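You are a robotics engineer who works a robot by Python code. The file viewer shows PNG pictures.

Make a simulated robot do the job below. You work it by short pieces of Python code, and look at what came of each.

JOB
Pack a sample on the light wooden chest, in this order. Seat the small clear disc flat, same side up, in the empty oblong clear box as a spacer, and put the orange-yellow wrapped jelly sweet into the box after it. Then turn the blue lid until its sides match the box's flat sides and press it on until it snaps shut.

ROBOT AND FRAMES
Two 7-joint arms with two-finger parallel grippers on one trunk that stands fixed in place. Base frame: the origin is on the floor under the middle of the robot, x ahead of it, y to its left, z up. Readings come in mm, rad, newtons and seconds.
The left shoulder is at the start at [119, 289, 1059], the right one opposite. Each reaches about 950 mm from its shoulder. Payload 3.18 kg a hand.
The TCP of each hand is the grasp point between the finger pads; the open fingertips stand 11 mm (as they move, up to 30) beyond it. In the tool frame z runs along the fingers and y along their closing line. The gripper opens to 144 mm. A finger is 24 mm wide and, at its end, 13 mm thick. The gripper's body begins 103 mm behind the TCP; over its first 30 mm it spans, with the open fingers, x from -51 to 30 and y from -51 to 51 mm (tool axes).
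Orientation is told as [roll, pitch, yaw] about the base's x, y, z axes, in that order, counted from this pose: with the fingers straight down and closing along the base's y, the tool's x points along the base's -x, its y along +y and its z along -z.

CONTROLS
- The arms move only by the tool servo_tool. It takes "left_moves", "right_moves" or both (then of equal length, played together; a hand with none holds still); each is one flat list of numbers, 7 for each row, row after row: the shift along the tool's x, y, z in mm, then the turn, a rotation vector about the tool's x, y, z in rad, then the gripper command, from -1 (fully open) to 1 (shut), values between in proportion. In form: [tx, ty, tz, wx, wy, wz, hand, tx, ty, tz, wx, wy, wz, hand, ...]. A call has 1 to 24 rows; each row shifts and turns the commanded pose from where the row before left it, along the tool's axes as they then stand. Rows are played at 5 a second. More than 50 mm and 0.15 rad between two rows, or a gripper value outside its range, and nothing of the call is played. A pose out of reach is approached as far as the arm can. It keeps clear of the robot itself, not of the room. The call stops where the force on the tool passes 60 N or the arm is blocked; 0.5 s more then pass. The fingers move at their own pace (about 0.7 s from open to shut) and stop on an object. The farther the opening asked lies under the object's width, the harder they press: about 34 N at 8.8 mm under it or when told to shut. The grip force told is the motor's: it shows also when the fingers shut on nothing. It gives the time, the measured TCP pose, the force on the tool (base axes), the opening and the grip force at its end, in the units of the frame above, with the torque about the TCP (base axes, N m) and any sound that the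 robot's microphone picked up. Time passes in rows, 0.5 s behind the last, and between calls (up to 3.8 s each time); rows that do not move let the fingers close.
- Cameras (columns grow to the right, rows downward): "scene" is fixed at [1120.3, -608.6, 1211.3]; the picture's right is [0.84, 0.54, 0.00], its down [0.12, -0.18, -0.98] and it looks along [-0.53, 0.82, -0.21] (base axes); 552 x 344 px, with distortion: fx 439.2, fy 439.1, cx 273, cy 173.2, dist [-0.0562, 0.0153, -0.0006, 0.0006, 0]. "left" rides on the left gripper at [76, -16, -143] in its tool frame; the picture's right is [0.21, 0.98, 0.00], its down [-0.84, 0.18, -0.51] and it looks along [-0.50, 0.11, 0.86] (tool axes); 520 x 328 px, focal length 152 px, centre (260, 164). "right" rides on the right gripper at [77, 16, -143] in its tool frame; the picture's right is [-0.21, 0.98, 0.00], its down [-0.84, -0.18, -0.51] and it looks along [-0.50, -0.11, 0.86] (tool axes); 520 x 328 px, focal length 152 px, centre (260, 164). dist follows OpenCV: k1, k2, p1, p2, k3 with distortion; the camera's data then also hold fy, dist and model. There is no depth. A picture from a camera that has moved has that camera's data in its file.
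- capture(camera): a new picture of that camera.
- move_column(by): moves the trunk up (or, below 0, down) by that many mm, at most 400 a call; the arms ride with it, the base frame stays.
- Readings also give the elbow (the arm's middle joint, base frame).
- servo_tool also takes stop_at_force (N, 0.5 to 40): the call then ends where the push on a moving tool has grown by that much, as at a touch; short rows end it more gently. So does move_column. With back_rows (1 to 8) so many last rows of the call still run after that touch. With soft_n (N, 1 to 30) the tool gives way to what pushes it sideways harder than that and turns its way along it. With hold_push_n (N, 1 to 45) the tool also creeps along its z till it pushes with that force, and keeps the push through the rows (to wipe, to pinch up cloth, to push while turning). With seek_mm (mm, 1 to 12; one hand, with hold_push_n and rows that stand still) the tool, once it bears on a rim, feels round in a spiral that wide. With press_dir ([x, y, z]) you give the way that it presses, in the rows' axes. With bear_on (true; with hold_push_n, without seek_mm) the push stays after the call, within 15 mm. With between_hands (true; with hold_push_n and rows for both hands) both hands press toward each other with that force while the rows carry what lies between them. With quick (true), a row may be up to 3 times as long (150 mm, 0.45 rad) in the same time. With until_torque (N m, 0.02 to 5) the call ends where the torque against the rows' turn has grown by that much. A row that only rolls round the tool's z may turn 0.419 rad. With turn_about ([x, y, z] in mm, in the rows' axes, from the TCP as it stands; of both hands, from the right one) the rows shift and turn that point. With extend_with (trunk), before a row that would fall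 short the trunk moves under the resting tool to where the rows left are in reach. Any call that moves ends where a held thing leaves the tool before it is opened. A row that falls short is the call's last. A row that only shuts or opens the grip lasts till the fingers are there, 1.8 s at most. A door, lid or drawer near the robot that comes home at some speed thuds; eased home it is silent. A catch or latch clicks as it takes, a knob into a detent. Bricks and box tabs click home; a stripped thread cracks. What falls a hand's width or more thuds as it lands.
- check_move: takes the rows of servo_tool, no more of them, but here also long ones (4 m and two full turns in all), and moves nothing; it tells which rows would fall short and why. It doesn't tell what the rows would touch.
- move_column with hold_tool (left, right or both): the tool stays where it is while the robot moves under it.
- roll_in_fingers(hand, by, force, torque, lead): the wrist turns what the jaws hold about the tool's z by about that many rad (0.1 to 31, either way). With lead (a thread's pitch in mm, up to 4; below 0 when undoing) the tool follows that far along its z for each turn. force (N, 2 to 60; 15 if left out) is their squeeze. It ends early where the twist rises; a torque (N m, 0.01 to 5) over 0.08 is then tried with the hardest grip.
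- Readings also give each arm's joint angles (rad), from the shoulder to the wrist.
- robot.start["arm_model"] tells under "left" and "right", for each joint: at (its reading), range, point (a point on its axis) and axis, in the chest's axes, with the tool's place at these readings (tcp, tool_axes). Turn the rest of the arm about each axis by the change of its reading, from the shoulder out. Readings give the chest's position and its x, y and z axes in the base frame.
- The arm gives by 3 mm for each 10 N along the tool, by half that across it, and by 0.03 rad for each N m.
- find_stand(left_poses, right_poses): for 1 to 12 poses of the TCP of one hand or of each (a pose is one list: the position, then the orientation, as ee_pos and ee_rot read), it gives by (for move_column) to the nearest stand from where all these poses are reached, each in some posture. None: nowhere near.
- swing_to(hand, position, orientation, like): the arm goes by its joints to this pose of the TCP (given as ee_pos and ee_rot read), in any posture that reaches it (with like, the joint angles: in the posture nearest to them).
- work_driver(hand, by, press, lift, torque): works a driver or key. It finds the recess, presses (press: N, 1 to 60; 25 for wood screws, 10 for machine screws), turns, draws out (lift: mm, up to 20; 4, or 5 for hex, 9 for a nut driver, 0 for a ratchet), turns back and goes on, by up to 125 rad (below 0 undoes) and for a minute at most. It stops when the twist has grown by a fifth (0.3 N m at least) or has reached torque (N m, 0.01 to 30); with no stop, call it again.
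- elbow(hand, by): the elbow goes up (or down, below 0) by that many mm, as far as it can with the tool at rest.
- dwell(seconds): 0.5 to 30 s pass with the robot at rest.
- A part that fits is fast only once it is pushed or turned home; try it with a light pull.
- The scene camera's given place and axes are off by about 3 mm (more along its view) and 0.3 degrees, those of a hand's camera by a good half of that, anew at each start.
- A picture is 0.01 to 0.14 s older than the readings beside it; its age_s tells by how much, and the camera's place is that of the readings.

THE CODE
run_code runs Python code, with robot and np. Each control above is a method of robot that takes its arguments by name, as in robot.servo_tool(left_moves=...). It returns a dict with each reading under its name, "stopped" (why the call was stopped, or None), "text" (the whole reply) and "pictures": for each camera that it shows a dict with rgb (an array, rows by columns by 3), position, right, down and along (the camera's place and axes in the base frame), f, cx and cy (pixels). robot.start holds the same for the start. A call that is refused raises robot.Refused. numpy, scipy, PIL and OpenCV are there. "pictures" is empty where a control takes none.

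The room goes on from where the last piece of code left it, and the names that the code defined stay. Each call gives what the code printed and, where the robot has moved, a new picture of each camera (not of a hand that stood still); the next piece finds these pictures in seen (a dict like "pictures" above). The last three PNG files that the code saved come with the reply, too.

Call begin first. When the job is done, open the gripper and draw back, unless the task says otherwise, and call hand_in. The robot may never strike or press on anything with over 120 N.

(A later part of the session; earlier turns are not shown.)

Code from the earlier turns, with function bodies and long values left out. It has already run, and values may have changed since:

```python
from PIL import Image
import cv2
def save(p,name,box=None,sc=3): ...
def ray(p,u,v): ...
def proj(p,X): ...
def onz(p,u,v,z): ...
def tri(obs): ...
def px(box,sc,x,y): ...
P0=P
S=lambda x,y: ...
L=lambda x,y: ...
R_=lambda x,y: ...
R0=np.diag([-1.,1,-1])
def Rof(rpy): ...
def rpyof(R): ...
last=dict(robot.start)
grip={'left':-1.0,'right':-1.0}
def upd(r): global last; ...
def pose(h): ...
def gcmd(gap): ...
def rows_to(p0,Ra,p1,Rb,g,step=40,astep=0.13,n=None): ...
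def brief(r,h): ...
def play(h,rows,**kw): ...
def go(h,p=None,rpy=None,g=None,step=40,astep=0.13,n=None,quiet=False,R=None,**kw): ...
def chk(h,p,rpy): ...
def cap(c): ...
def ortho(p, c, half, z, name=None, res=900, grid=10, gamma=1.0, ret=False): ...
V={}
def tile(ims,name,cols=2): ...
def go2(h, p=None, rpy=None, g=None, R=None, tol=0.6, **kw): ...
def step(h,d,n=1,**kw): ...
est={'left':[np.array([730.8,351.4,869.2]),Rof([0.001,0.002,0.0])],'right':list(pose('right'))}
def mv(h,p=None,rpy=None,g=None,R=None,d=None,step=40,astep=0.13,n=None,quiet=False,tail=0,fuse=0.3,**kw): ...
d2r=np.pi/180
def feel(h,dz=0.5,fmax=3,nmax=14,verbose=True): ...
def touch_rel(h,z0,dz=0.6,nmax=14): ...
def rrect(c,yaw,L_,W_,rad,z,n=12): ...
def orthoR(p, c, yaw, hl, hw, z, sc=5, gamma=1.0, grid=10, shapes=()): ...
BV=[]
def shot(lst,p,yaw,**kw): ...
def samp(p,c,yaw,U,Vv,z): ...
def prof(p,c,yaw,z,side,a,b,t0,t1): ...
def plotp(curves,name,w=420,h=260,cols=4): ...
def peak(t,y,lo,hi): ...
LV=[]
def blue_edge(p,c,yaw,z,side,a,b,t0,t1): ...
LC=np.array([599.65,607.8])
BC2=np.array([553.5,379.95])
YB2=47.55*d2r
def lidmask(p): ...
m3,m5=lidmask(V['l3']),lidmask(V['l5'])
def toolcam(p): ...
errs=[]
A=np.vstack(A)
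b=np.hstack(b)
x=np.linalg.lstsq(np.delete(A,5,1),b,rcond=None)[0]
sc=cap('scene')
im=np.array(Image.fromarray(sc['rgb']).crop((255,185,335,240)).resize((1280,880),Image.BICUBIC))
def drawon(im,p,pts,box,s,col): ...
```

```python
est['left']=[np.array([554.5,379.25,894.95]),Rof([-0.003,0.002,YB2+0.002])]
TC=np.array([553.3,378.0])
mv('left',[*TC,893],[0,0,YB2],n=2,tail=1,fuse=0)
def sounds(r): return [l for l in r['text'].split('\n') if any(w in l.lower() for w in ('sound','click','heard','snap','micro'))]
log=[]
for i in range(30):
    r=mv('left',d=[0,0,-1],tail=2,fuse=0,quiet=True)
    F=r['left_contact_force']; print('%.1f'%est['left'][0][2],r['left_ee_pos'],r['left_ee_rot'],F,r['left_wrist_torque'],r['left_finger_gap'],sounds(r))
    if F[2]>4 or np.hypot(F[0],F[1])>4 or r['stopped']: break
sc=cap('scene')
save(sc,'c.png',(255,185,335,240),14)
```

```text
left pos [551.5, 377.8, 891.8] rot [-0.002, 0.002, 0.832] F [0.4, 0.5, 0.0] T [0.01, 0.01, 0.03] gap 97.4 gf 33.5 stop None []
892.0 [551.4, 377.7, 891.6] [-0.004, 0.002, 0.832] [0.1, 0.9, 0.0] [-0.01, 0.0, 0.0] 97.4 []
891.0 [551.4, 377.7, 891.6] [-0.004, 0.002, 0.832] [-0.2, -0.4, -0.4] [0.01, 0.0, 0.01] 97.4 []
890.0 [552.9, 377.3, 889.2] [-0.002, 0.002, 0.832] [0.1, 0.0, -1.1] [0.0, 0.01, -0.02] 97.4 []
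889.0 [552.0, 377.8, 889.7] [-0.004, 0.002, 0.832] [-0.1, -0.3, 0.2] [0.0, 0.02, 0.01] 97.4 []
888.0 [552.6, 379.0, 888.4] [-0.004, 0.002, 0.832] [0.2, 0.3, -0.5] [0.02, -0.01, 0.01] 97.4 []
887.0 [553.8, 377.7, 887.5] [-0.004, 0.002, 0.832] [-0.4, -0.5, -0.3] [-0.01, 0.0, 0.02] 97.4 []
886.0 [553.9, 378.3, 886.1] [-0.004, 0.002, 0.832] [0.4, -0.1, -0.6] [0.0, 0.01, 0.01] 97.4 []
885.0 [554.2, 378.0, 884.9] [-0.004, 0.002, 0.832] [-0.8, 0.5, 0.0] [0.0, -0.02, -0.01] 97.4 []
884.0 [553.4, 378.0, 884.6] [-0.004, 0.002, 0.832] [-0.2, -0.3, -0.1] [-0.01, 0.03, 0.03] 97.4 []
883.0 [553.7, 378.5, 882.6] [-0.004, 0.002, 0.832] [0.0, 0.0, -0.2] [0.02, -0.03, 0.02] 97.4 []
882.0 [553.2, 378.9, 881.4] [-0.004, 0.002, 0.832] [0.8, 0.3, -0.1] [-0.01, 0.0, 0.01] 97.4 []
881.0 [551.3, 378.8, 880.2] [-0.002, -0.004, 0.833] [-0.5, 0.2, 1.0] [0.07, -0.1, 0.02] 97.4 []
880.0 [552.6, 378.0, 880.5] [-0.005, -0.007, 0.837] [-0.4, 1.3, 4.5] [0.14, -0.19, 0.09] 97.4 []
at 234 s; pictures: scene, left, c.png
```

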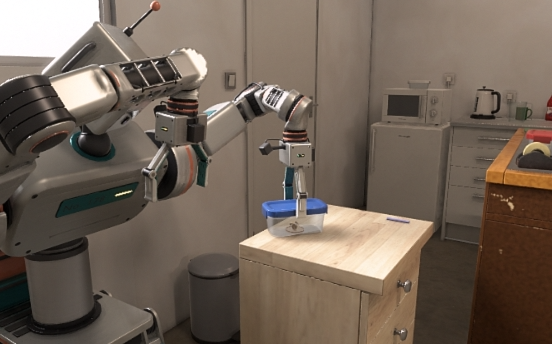

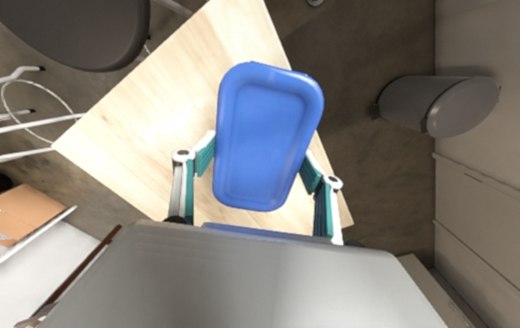

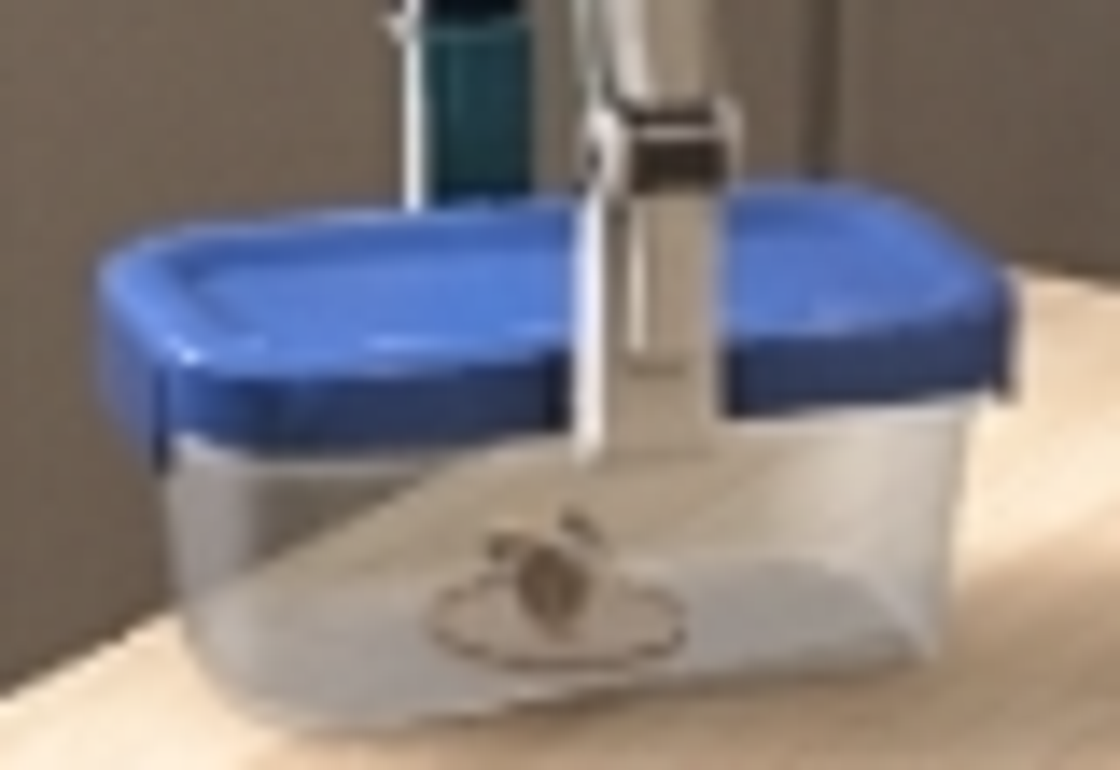

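```python
def wrench(sec=1.0):
    r=upd(robot.dwell(seconds=sec)); F=np.array(r['left_contact_force']); T=np.array(r['left_wrist_torque'])
    u=np.array([np.cos(YB2),np.sin(YB2),0]); v=np.array([-np.sin(YB2),np.cos(YB2),0])
    Fu,Fv,Fz=F@u,F@v,F[2]; Tu,Tv,Tz=T@u,T@v,T[2]; rz=-0.022
    s='cmd z %.1f read %s F(u,v,z) %.1f %.1f %.1f T %.2f %.2f %.2f'%(est['left'][0][2],r['left_ee_pos'],Fu,Fv,Fz,Tu,Tv,Tz)
    if Fz>1.5: s+=' contact at u %.0f v %.0f'%(1000*(rz*Fu-Tv)/Fz,1000*(Tu+rz*Fv)/Fz)
    print(s,r['left_ee_rot'],sounds(r)); return Fu,Fv,Fz,Tu,Tv,Tz
wrench(2)
def Rlook(zdir,xhint):
    z=np.array(zdir,float);z/=np.linalg.norm(z);x=np.array(xhint,float);x-=z*(x@z);x/=np.linalg.norm(x);return np.c_[x,np.cross(z,x),z]
print(last['right_ee_pos'],last['right_joint angles'],last['left_elbow'])
for p,zd in (([560,215,835],[0,1,0.15]),([560,215,850],[0,1,0]),([600,220,850],[-0.3,1,0]),([500,215,850],[0.3,1,0])):
    Rr=Rlook(zd,[0,0,1]); print(p,zd,rpyof(Rr).round(3)); 
    est['right']=list(pose('right'))
    chk('right',p,rpyof(Rr))
```

```text
cmd z 880.0 read [552.7, 377.8, 880.5] F(u,v,z) -0.2 0.8 3.9 T -0.08 -0.25 0.05 contact at u 65 v -25 [-0.005, -0.006, 0.834] []
[439.5, 62.5, 974.2] [2.787, 0.031, -1.395, 1.63, -1.581, 2.082, -2.143] [289.2, 590.5, 1136.6]
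[560, 215, 835] [0, 1, 0.15] [3.142 1.422 1.571]
every row is in reach
solution.py:74: UserWarning: Gimbal lock detected. Setting third angle to zero since it is not possible to uniquely determine all angles.
[560, 215, 850] [0, 1, 0] [1.571 1.571 0.   ]
every row is in reach
[600, 220, 850] [-0.3, 1, 0] [1.279 1.571 0.   ]
every row is in reach
[500, 215, 850] [0.3, 1, 0] [1.862 1.571 0.   ]
every row is in reach
at 236 s; pictures: scene
```

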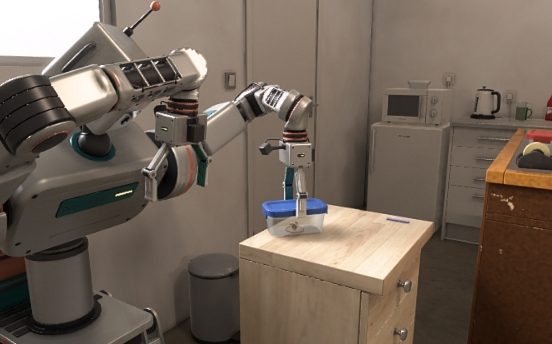

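```python
for i in range(5):
    r=mv('left',d=[0,0,-0.8],tail=1,fuse=0,quiet=True); 
    if sounds(r): print(sounds(r))
    w=wrench(1)
    if w[2]>11: break
sc=cap('scene')
save(sc,'c.png',(255,185,335,240),14)
```

```text
cmd z 879.2 read [552.8, 377.7, 880.5] F(u,v,z) -0.1 0.4 3.0 T -0.08 -0.19 0.08 contact at u 66 v -30 [-0.005, -0.006, 0.834] []
cmd z 878.4 read [552.9, 377.5, 880.2] F(u,v,z) 0.5 1.0 5.5 T -0.12 -0.31 0.03 contact at u 55 v -26 [-0.007, -0.008, 0.834] []
cmd z 877.6 read [552.8, 377.6, 880.2] F(u,v,z) 0.1 -0.3 5.8 T -0.13 -0.31 0.01 contact at u 52 v -21 [-0.007, -0.008, 0.832] []
cmd z 876.8 read [553.8, 377.8, 879.5] F(u,v,z) -1.1 0.1 5.3 T -0.18 -0.37 0.01 contact at u 74 v -34 [-0.011, -0.012, 0.832] []
cmd z 876.0 read [553.7, 377.3, 879.0] F(u,v,z) -0.2 1.1 6.4 T -0.19 -0.49 0.04 contact at u 77 v -34 [-0.01, -0.014, 0.833] []
at 244 s; pictures: scene, c.png
```

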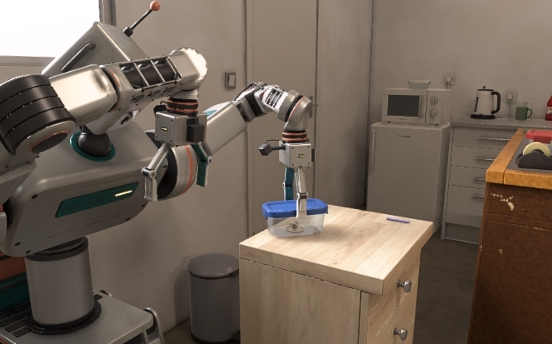

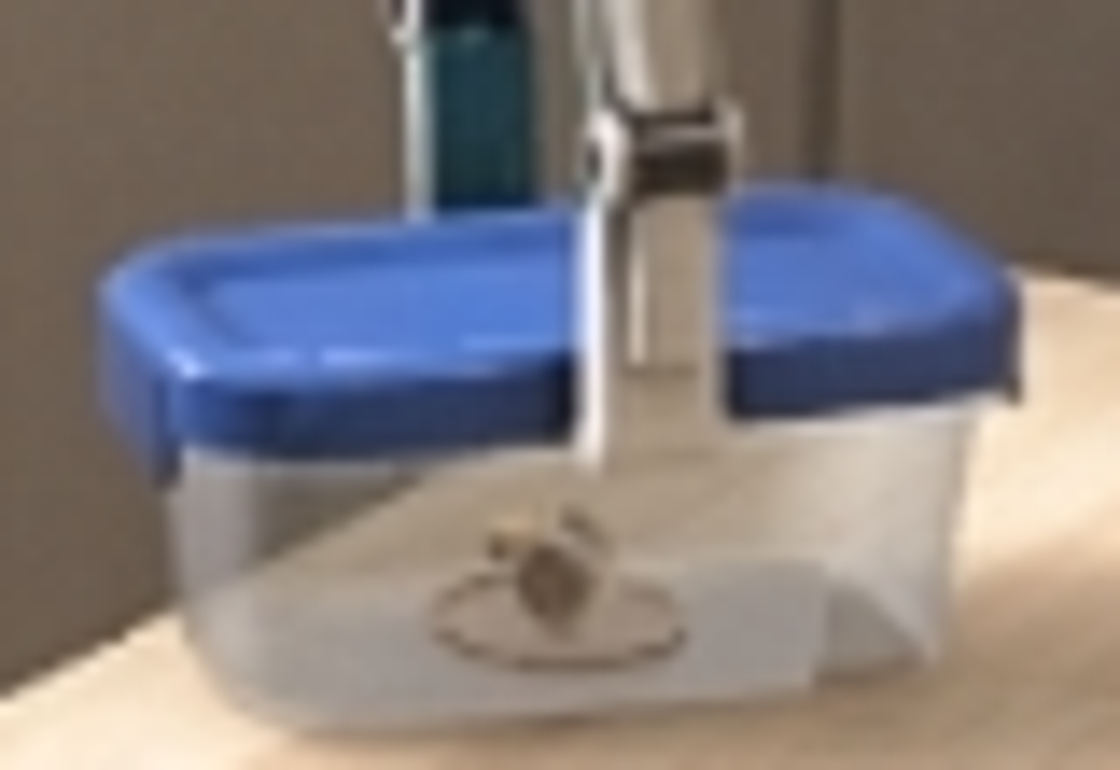

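```python
u2=np.array([np.cos(YB2),np.sin(YB2)]); v2=np.array([-np.sin(YB2),np.cos(YB2)])
def inhand(k):
    V[k]=cap('left'); p=toolcam(V[k]); z=-10.3
    e=[blue_edge(p,(0,0),0,z,*x) for x in (('+u',-15,15,76,96),('-u',-15,15,76,94),('+v',-55,-25,40,56),('-v',-55,-25,40,58))]
    print(k,e,'u %.2f L %.1f v %.2f W %.1f'%((e[0]-e[1])/2,e[0]+e[1],(e[2]-e[3])/2,e[2]+e[3]))
mv('left',[*TC,884],[0,0,YB2],step=2,tail=1,fuse=0)
inhand('l6')
def trial(du,dv,dyaw=0,pitch=-0.006,roll=0.002,zmin=868,fmax=3.5):
    c=TC+du*u2+dv*v2
    mv('left',[*c,884],[roll,pitch,YB2+dyaw],n=2,tail=2,fuse=0,quiet=True)
    while est['left'][0][2]>zmin:
        r=mv('left',d=[0,0,-1],tail=2,fuse=0,quiet=True)
        if sounds(r): print(sounds(r))
        F=r['left_contact_force']
        if F[2]>2 or np.hypot(F[0],F[1])>3 or r['stopped']:
            w=wrench(1)
            if w[2]>fmax or np.hypot(w[0],w[1])>4 or r['stopped']: break
    return r
r=trial(0.8,-1.0)
save(cap('scene'),'c.png',(255,185,335,240),14)
```

```text
left pos [552.4, 377.4, 885.7] rot [0.001, -0.002, 0.834] F [0.0, -0.3, -0.4] T [0.0, -0.03, -0.01] gap 97.4 gf 32.9 stop None []
l6 [np.float64(88.9), np.float64(84.8), np.float64(49.5), np.float64(50.8)] u 2.05 L 173.7 v -0.65 W 100.3
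cmd z 881.0 read [553.8, 378.1, 881.4] F(u,v,z) 0.5 0.0 1.1 T -0.04 0.13 0.01 [-0.002, -0.006, 0.834] []
cmd z 879.0 read [553.9, 378.1, 878.1] F(u,v,z) 0.2 -0.6 4.3 T -0.00 0.38 -0.04 contact at u -88 v 2 [-0.002, 0.0, 0.833] []
at 251 s; pictures: scene, c.png
```

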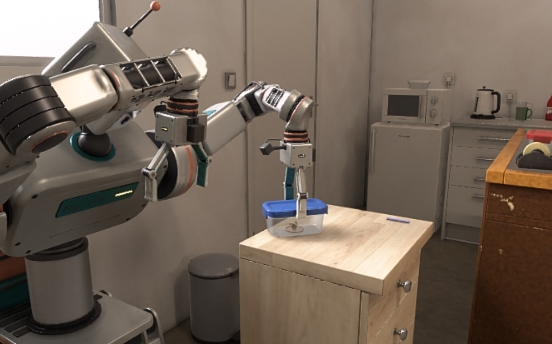

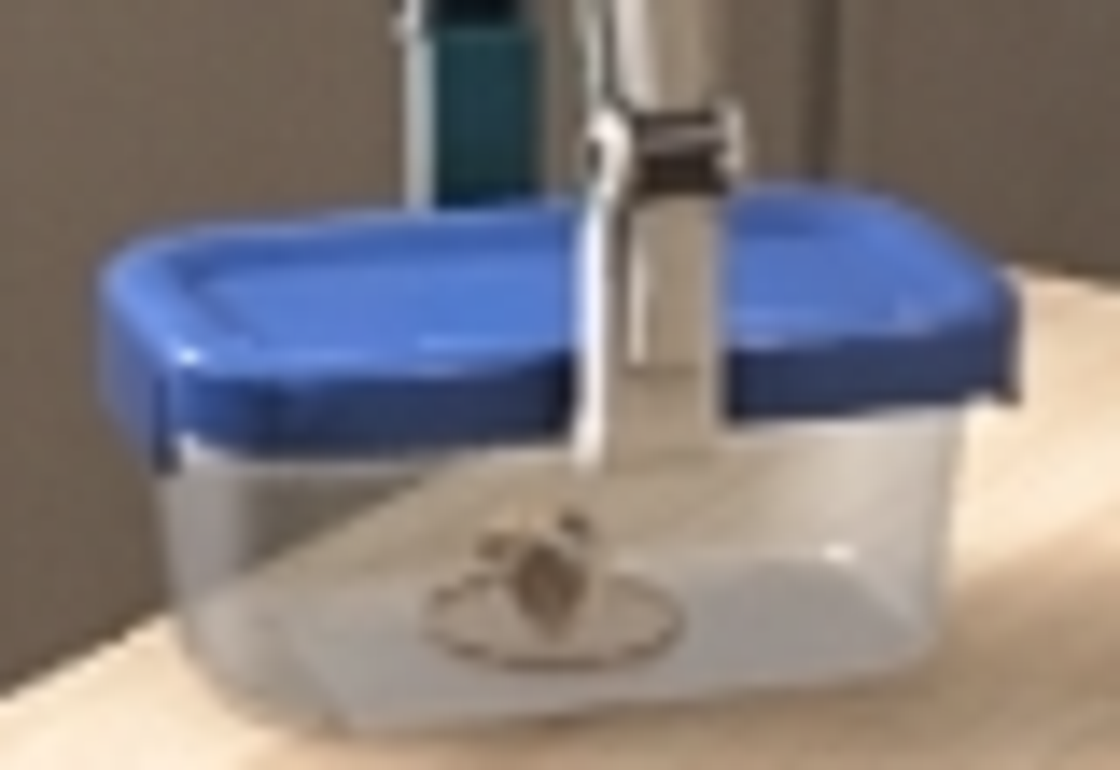

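```python
mv('left',[*est['left'][0][:2],884],step=2,tail=1,fuse=0)
save(cap('scene'),'b.png',(255,185,335,240),14)
r=trial(-0.4,-1.0)
save(cap('scene'),'c.png',(255,185,335,240),14)
```

```text
left pos [554.3, 379.2, 883.0] rot [0.0, -0.011, 0.832] F [-0.7, 0.3, -0.5] T [0.02, -0.01, -0.02] gap 97.4 gf 33.4 stop None []
cmd z 877.0 read [554.0, 377.5, 878.6] F(u,v,z) 0.6 -0.3 4.1 T 0.17 -0.26 0.00 contact at u 59 v 42 [0.004, -0.019, 0.833] []
at 259 s; pictures: scene, b.png, c.png
```

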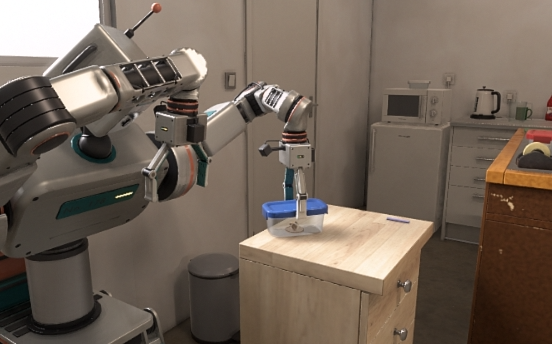

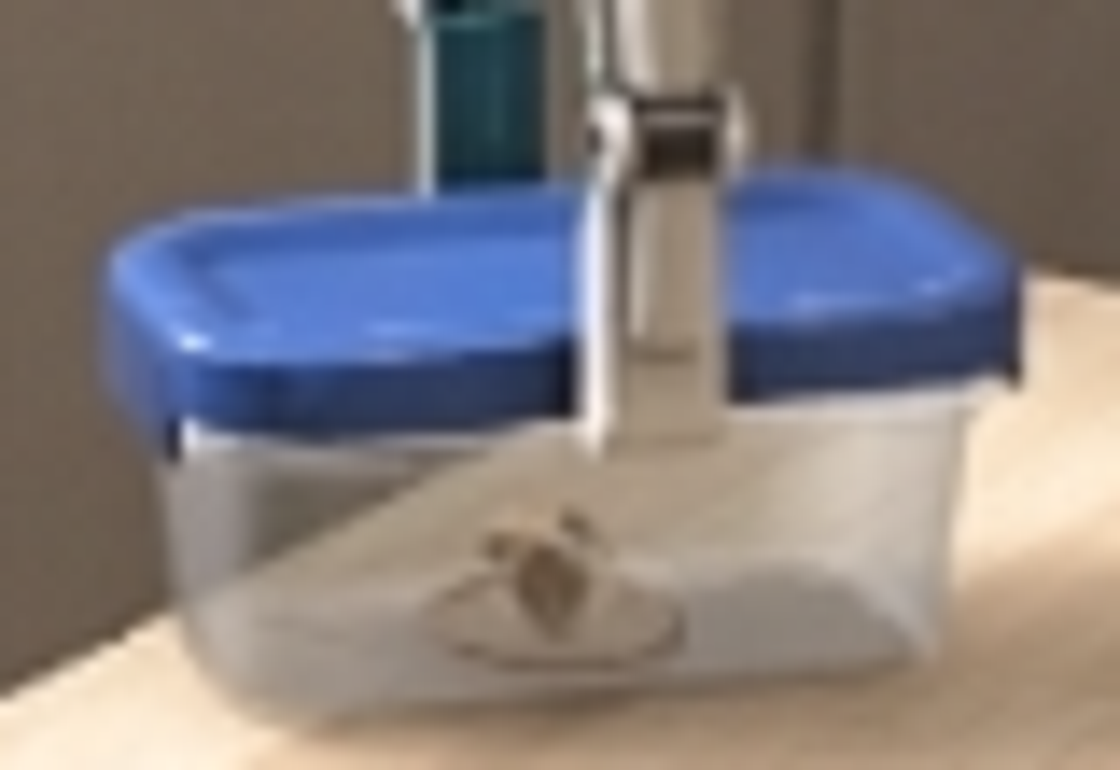

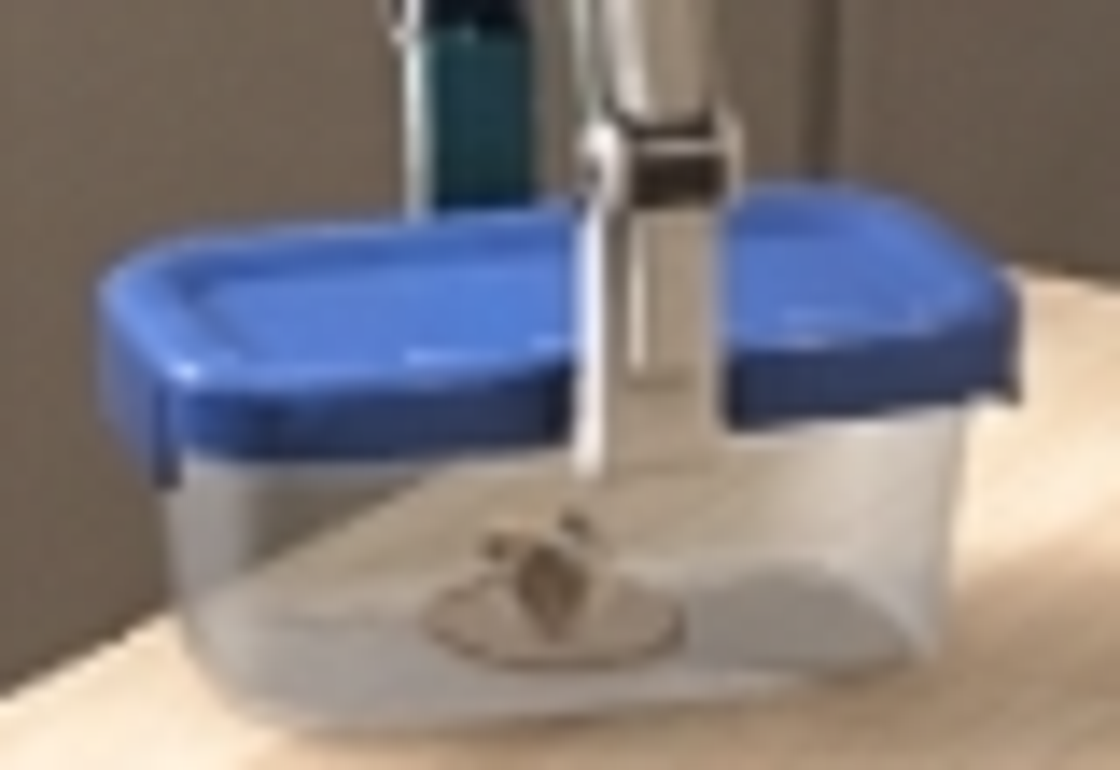

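```python
def trial2(du,dv,dyaw=0,pitch=-0.003,roll=0.001,zmin=866,fmax=3.0):
    c=TC+du*u2+dv*v2
    mv('left',[*est['left'][0][:2],884],step=3,fuse=0,quiet=True)
    mv('left',[*c,883],[roll,pitch,YB2+dyaw],n=2,tail=1,fuse=0,quiet=True)
    w=None
    while est['left'][0][2]>zmin:
        r=mv('left',d=[0,0,-1],tail=2,fuse=0,quiet=True)
        if sounds(r): print(sounds(r))
        F=r['left_contact_force']
        if F[2]>2 or np.hypot(F[0],F[1])>3 or r['stopped']:
            w=wrench(1)
            if w[2]>fmax or np.hypot(w[0],w[1])>4 or r['stopped']: break
    return w
off=np.array([0.15,-0.5])
for k in range(4):
    print('try',off.round(2))
    w=trial2(*off)
    if w is None or est['left'][0][2]<875.5: break
    cu,cv=1000*(-0.022*w[0]-w[4])/w[2],1000*(w[3]-0.022*w[1])/w[2]
    if abs(cu)<25 and abs(cv)<15: break
    if k<3: off=off+np.array([0.35*np.clip(cu/75,-1,1),0.35*np.clip(cv/40,-1,1)])
save(cap('scene'),'c.png',(255,185,335,240),14)
```

```text
try [ 0.15 -0.5 ]
cmd z 870.0 read [554.5, 377.1, 870.7] F(u,v,z) -0.4 0.4 2.3 T -0.14 0.10 0.01 contact at u -39 v -67 [0.0, -0.005, 0.832] []
cmd z 868.0 read [554.5, 377.0, 870.6] F(u,v,z) 0.5 0.7 4.6 T -0.18 0.06 -0.01 contact at u -16 v -43 [-0.003, -0.006, 0.831] []
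at 273 s; pictures: scene, left, c.png
```

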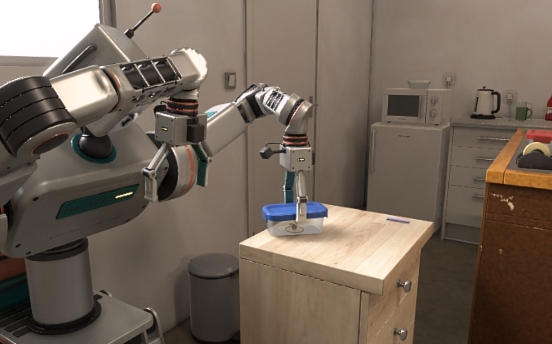

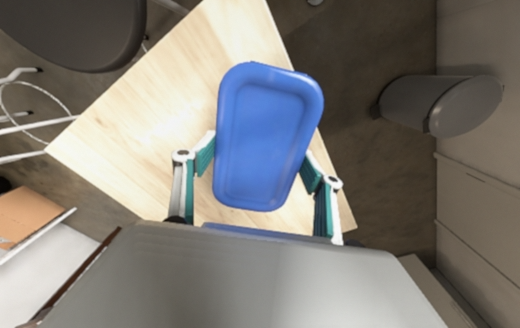

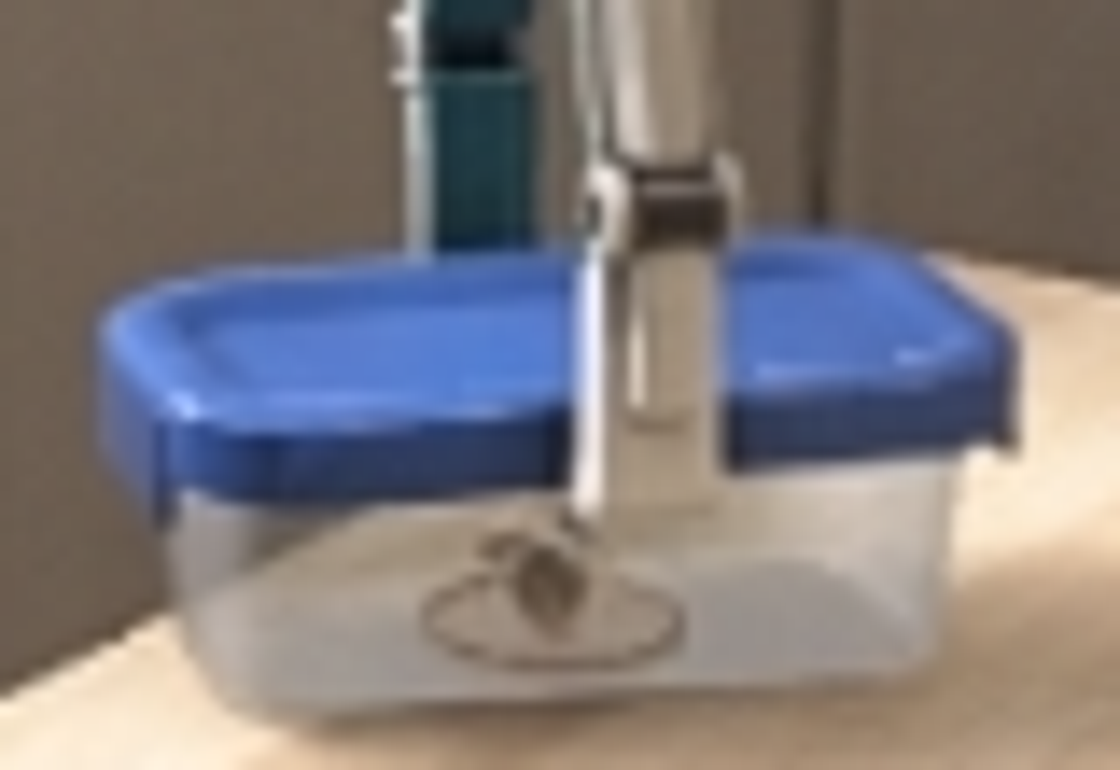

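```python
for i in range(14):
    r=mv('left',d=[0,0,-1],tail=1,fuse=0,quiet=True) if False else play('left',[[0,0,1,0,0,0,grip['left']],[0]*6+[grip['left']]])
    est['left'][0][2]-=1
    if sounds(r): print('SOUND',sounds(r))
    w=wrench(0.6)
    if w[2]>36 or r['stopped'] or sounds(r): break
print(r['text'])
inhand('l7')
save(cap('scene'),'c.png',(255,185,335,240),14)
```

```text
cmd z 867.0 read [554.5, 376.9, 870.5] F(u,v,z) 0.7 1.2 6.7 T -0.25 0.12 0.01 contact at u -21 v -41 [-0.003, -0.006, 0.831] []
cmd z 866.0 read [554.6, 376.8, 870.5] F(u,v,z) -0.0 0.9 6.8 T -0.21 0.12 0.02 contact at u -17 v -34 [-0.003, -0.006, 0.831] []
SOUND ['heard: snap']
cmd z 865.0 read [554.6, 376.7, 870.4] F(u,v,z) -0.3 2.3 12.3 T -0.24 0.15 0.01 contact at u -11 v -24 [-0.005, -0.006, 0.831] []
time_s: 276.1
left_ee_pos: [554.5, 376.8, 870.4]
left_ee_rot: [-0.005, -0.006, 0.831]
left_contact_force: [-0.8, 1.9, 10.8]
left_wrist_torque: [-0.22, -0.08, 0.0]
left_finger_gap: 97.4
left_grasp_force: 33.0
left_joint angles: [0.213, 2.112, 0.696, 2.053, 2.618, -1.785, 2.154]
left_elbow: [292.0, 590.4, 1132.9]
right_ee_pos: [439.0, 62.4, 974.6]
right_ee_rot: [0.003, 0.134, -0.001]
right_contact_force: [0.2, 0.1, 1.0]
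right_wrist_torque: [-0.02, -0.02, 0.02]
right_finger_gap: 144.0
right_grasp_force: 0.1
right_joint angles: [2.803, 0.03, -1.388, 1.627, -1.58, 2.091, -2.145]
right_elbow: [484.0, -270.3, 1158.0]
left joints allow a turn about the tool's z of: [5.76, -1.396]
trunk travel left (down, up): [-56.0, 313.0]
chest position: [160.2, -0.4, 976.5]
chest axes: [[0.7778, 0.0001, -0.6285], [0.0, 1.0, 0.0002], [0.6285, -0.0001, 0.7778]]
heard: snap
l7 [np.float64(88.8), np.float64(84.7), np.float64(49.4), np.float64(50.8)] u 2.05 L 173.5 v -0.70 W 100.2
at 277 s; pictures: scene, c.png
```

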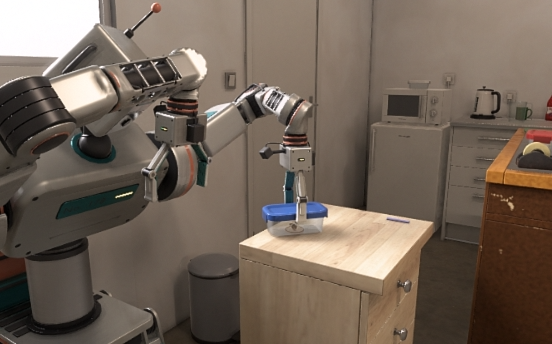

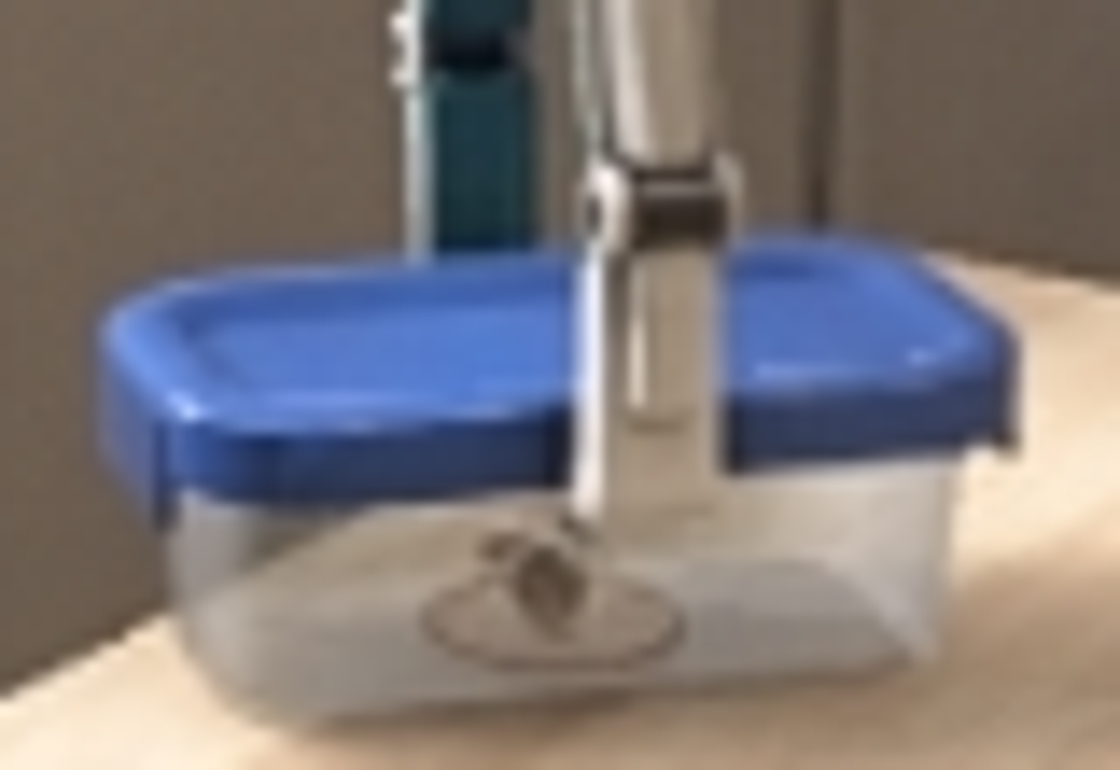

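```python
for i in range(7):
    r=play('left',[[0,0,1,0,0,0,grip['left']],[0]*6+[grip['left']]]); est['left'][0][2]-=1
    if sounds(r): print('SOUND',sounds(r))
    w=wrench(0.6)
    if w[2]>24 or r['stopped']: break
def up(dz,n):
    r=play('left',[[0,0,-dz/n,0,0,0,grip['left']]]*n+[[0]*6+[grip['left']]]); est['left'][0][2]+=dz
    if sounds(r) or r['stopped']: print('SOUND',sounds(r),r['stopped'])
up(870.5-est['left'][0][2],6); wrench(1)
s0=cap('scene')
up(7,7); wrench(2)
s1=cap('scene')
tile([np.array(Image.fromarray(p['rgb']).crop((255,190,335,245)).resize((880,605),Image.BICUBIC)) for p in (s0,s1)],'a.png',cols=2)
```

```text
cmd z 864.0 read [554.6, 376.7, 870.4] F(u,v,z) 0.4 -0.2 13.4 T -0.18 0.18 0.00 contact at u -14 v -13 [-0.007, -0.005, 0.832] []
cmd z 863.0 read [554.6, 376.7, 870.4] F(u,v,z) 1.4 1.1 18.7 T -0.17 0.23 0.00 contact at u -14 v -10 [-0.007, -0.005, 0.832] []
cmd z 862.0 read [554.1, 376.2, 870.8] F(u,v,z) 1.4 2.8 17.4 T -0.17 0.23 -0.02 contact at u -15 v -13 [-0.006, -0.004, 0.832] []
cmd z 861.0 read [554.1, 376.2, 870.8] F(u,v,z) 0.2 1.7 18.7 T -0.12 0.22 -0.01 contact at u -12 v -8 [-0.008, -0.005, 0.83] []
cmd z 860.0 read [554.2, 376.1, 870.8] F(u,v,z) -1.1 1.5 21.9 T -0.13 0.20 -0.02 contact at u -8 v -8 [-0.008, -0.005, 0.83] []
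cmd z 859.0 read [554.2, 376.0, 870.7] F(u,v,z) 0.8 2.9 26.5 T -0.08 0.20 0.00 contact at u -8 v -5 [-0.009, -0.009, 0.83] []
cmd z 870.5 read [554.5, 377.3, 871.0] F(u,v,z) 0.8 0.2 -0.4 T 0.00 0.00 0.01 [0.001, -0.01, 0.829] []
cmd z 877.5 read [554.2, 378.3, 876.0] F(u,v,z) -0.4 0.2 -1.3 T 0.01 -0.01 -0.01 [0.003, -0.008, 0.829] []
at 290 s; pictures: scene, left, a.png
```

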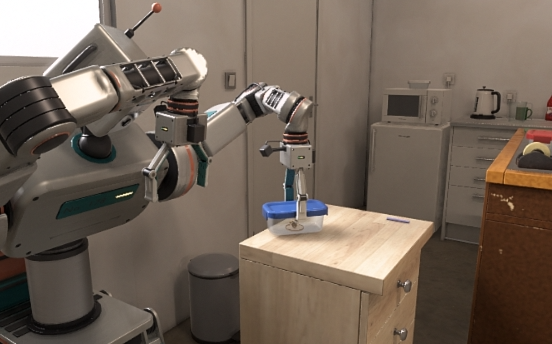

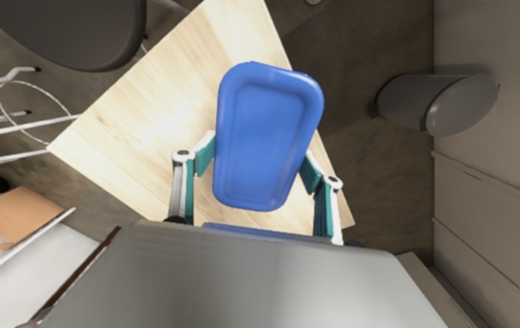

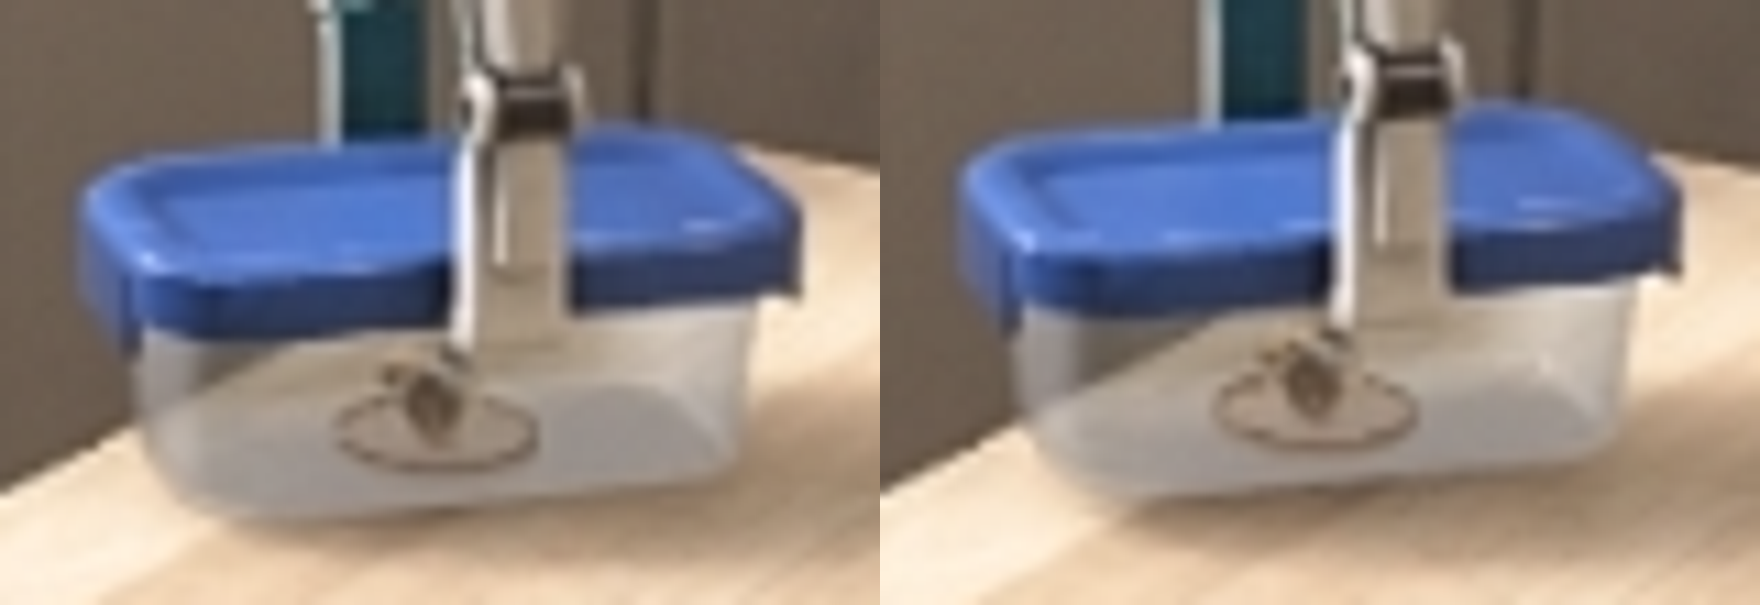

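```python
up(-6,6); w=wrench(1)
for i in range(6):
    if w[2]>1.5: break
    up(-0.8,1); w=wrench(0.6)
for gp in (95,100,106,120): r=mv('left',g=gcmd(gp),tail=2,fuse=0,quiet=True); print(r['left_finger_gap'],r['left_contact_force'],sounds(r))
r=mv('left',d=[0,0,30],step=5); print(sounds(r))
r=mv('left',d=[0,0,60],step=15,g=-1,tail=1); print(sounds(r))
r=mv('left',[500,480,1020],[0,0,0],step=25,tail=2); print(sounds(r))
r=upd(robot.dwell(seconds=2)); print(sounds(r))
sc=cap('scene'); 
save(sc,'a.png',(255,190,335,245),12)
tile([np.array(Image.fromarray(p['rgb']).crop((230,180,450,300)).resize((880,480),Image.BICUBIC)) for p in (P0['scene'],sc)],'b.png',cols=1)
V['end']=cap('left')
Image.fromarray(orthoR(V['end'],BC2,YB2,110,70,860,sc=4,shapes=[(171,98,26)])).save('c.png')
```

```text
cmd z 871.5 read [553.0, 377.0, 871.1] F(u,v,z) -0.9 -0.5 0.8 T -0.09 -0.02 -0.01 [0.001, -0.01, 0.829] []
cmd z 870.7 read [553.0, 377.0, 871.0] F(u,v,z) 0.9 0.0 2.1 T -0.12 -0.04 -0.02 contact at u 11 v -59 [-0.001, -0.01, 0.829] []
97.4 [0.3, 0.6, 2.2] []
99.8 [0.2, 0.7, 0.5] []
106.1 [0.5, -0.1, 0.0] []
119.8 [0.5, -0.2, -0.2] []
left pos [553.3, 375.5, 899.8] rot [-0.001, -0.004, 0.832] F [0.3, -0.1, 0.7] T [-0.02, 0.0, -0.01] gap 119.8 gf 0.0 stop None []
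[]
left pos [553.8, 377.4, 958.2] rot [-0.003, -0.012, 0.831] F [-0.4, -0.7, 1.3] T [0.03, -0.01, -0.01] gap 143.9 gf 0.1 stop None []
[]
left pos [554.0, 377.5, 957.9] rot [-0.003, -0.012, 0.831] F [0.3, 0.1, 0.4] T [-0.02, 0.06, 0.0] gap 143.9 gf 0.0 stop None []
[]
[]
at 303 s; pictures: scene, left, a.png, b.png, c.png
```

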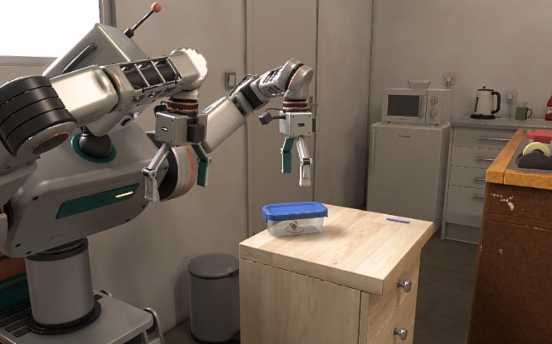

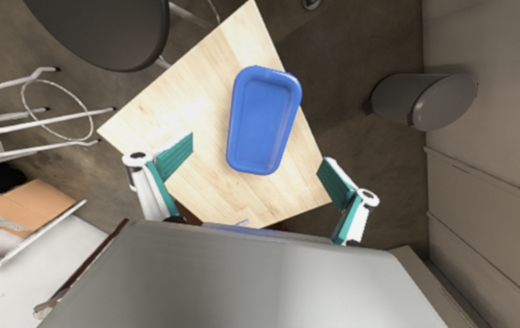

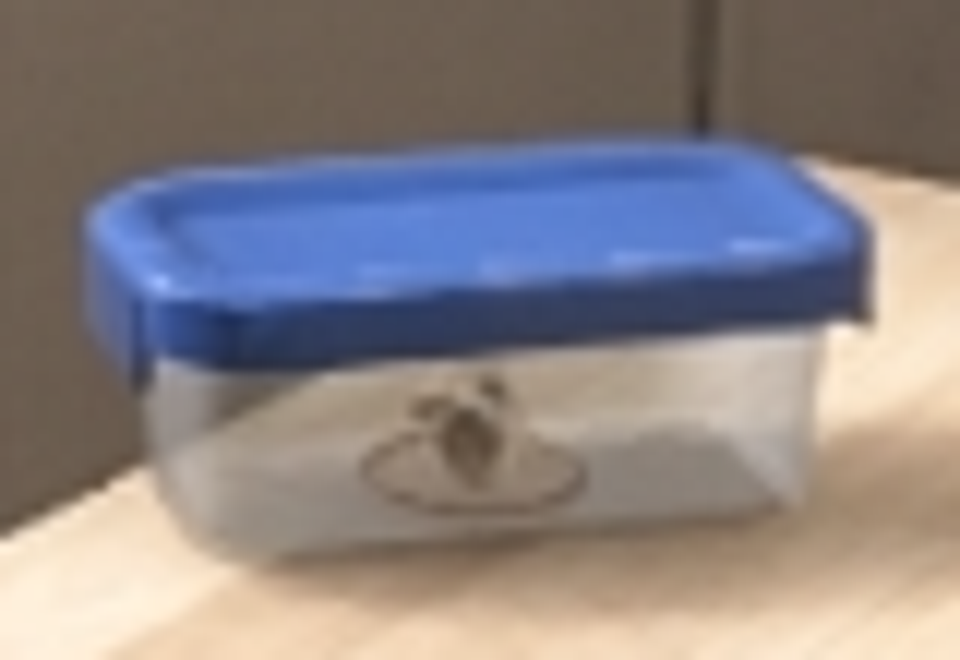

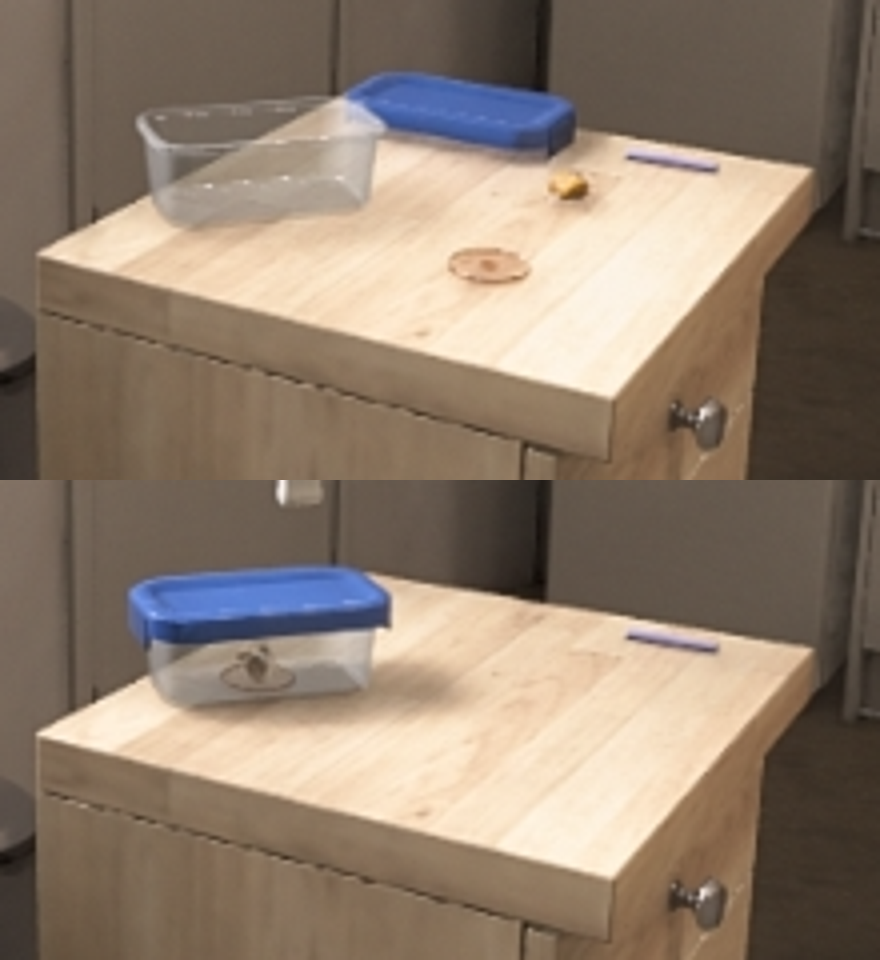

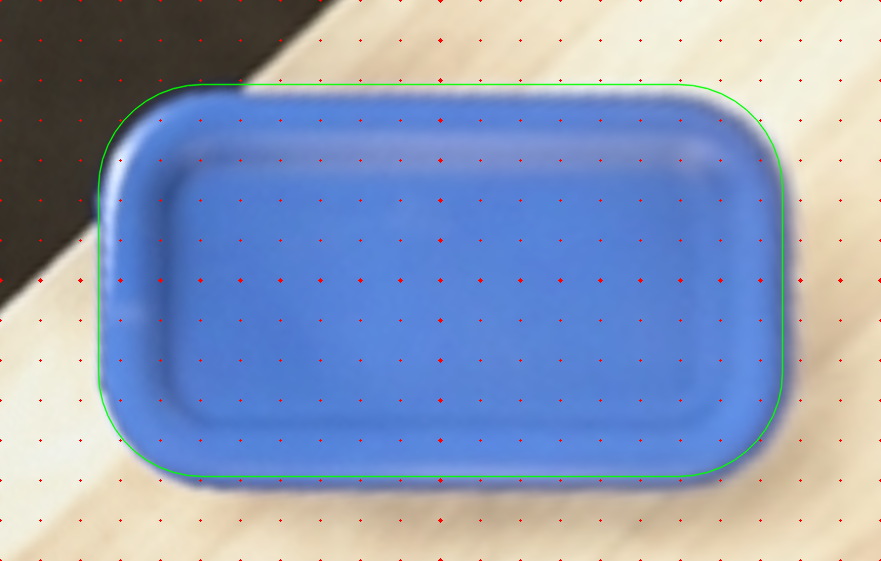

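```python
est['left']=list(pose('left'))
print(last['left_joint angles'])
for p,rpy in (([500,480,1020],[0,0,0]),([554,377,1040],[0,0,YB2]),([600,480,1040],[0,0,YB2]),([600,480,1040],[0,0,0])):
    print(p,rpy); chk('left',p,rpy)
```

```text
[0.283, 2.171, 0.798, 1.911, 2.862, -2.03, 2.227]
[500, 480, 1020] [0, 0, 0]
left hand would fall short: row 1, 2, 3, 4, 5 (row 1: joint 5 at its end (1 is at the shoulder); short by 23.0 mm and 0.157 rad; another posture of the arm reaches the last pose; with extend_with the robot looks for a place from which the rows are in reach)
[554, 377, 1040] [0, 0, 0.8299040593233037]
left hand would fall short: row 1, 2 (row 1: joint 5 at its end (1 is at the shoulder); short by 40.0 mm and 0.0 rad; another posture of the arm reaches the last pose; with extend_with the robot looks for a place from which the rows are in reach)
[600, 480, 1040] [0, 0, 0.8299040593233037]
left hand would fall short: row 1, 2, 3 (row 1: joint 5 at its end (1 is at the shoulder); short by 41.0 mm and 0.0 rad; another posture of the arm reaches the last pose; with extend_with the robot looks for a place from which the rows are in reach)
[600, 480, 1040] [0, 0, 0]
left hand would fall short: row 1, 2, 3, 4, 5 (row 1: joint 5 at its end (1 is at the shoulder); short by 23.0 mm and 0.14 rad; another posture of the arm reaches the last pose; with extend_with the robot looks for a place from which the rows are in reach)
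at 303 s; pictures: scene
```

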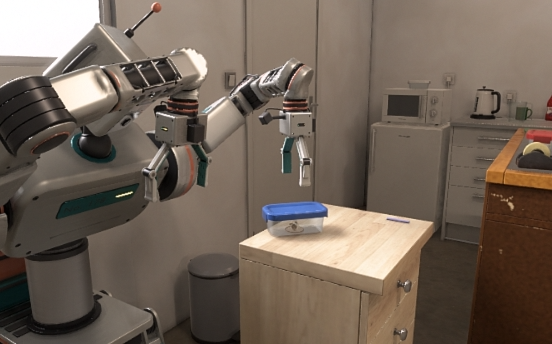

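```python
r=upd(robot.move_column(by=80)); print(r['text'])
r=upd(robot.dwell(seconds=1)); print(sounds(r))
save(cap('scene'),'a.png',(230,180,450,300),5)
```

```text
time_s: 305.0
left_ee_pos: [554.8, 377.5, 1034.5]
left_ee_rot: [-0.005, -0.011, 0.829]
left_contact_force: [-0.3, 0.9, 0.4]
left_wrist_torque: [0.03, 0.0, -0.02]
left_finger_gap: 143.9
left_grasp_force: 0.0
left_joint angles: [0.024, 2.409, 0.513, 1.756, 2.864, -1.738, 1.871]
left_elbow: [247.6, 518.6, 1304.2]
right_ee_pos: [438.7, 63.1, 1052.3]
right_ee_rot: [0.005, 0.136, 0.001]
right_contact_force: [-0.4, -1.0, -0.3]
right_wrist_torque: [-0.02, 0.0, 0.0]
right_finger_gap: 143.6
right_grasp_force: 0.0
right_joint angles: [2.543, 0.035, -1.539, 1.506, -1.517, 2.033, -2.306]
right_elbow: [427.0, -271.5, 1254.8]
trunk travel left (down, up): [-136.0, 233.0]
chest position: [106.4, 0.3, 1056.2]
chest axes: [[0.9316, -0.0001, -0.3635], [0.0001, 1.0, 0.0], [0.3635, 0.0, 0.9316]]
[]
at 306 s; pictures: scene, right, left, a.png
```

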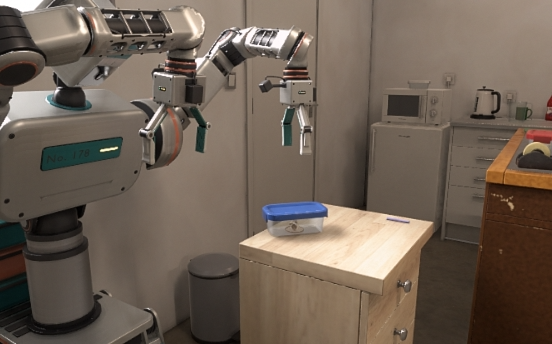

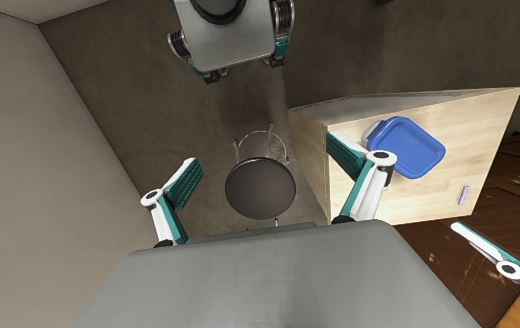

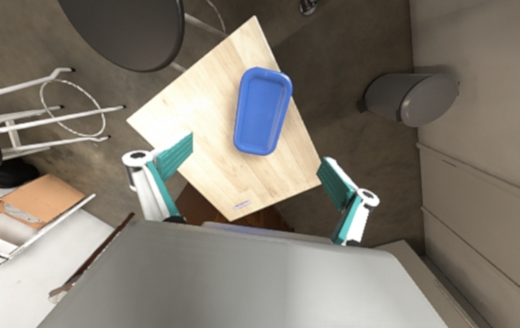

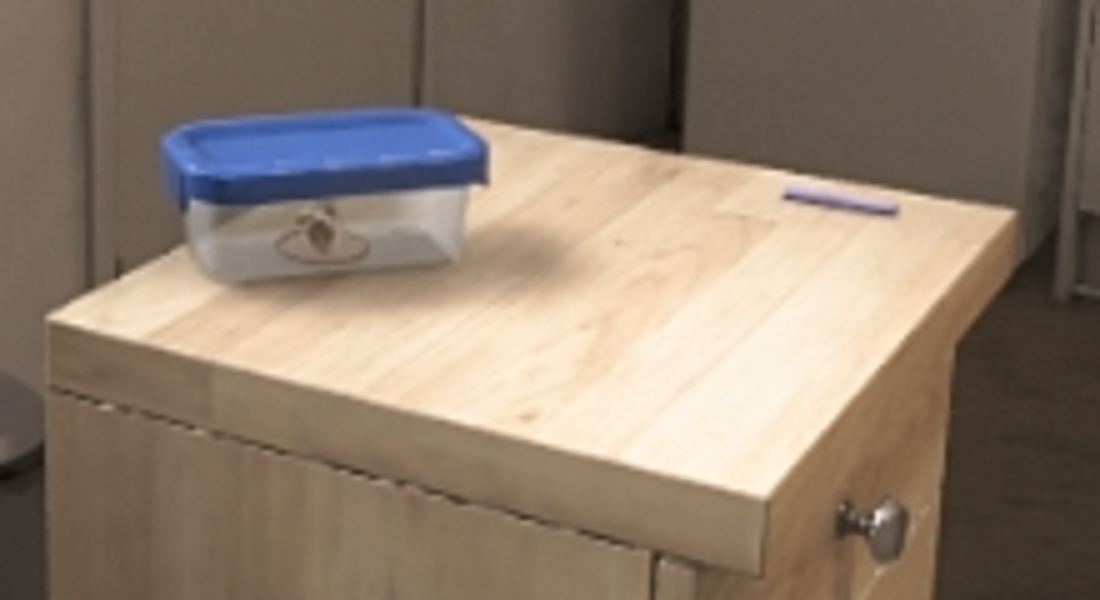

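Request:
hand_in()

```text
Handed in.
```

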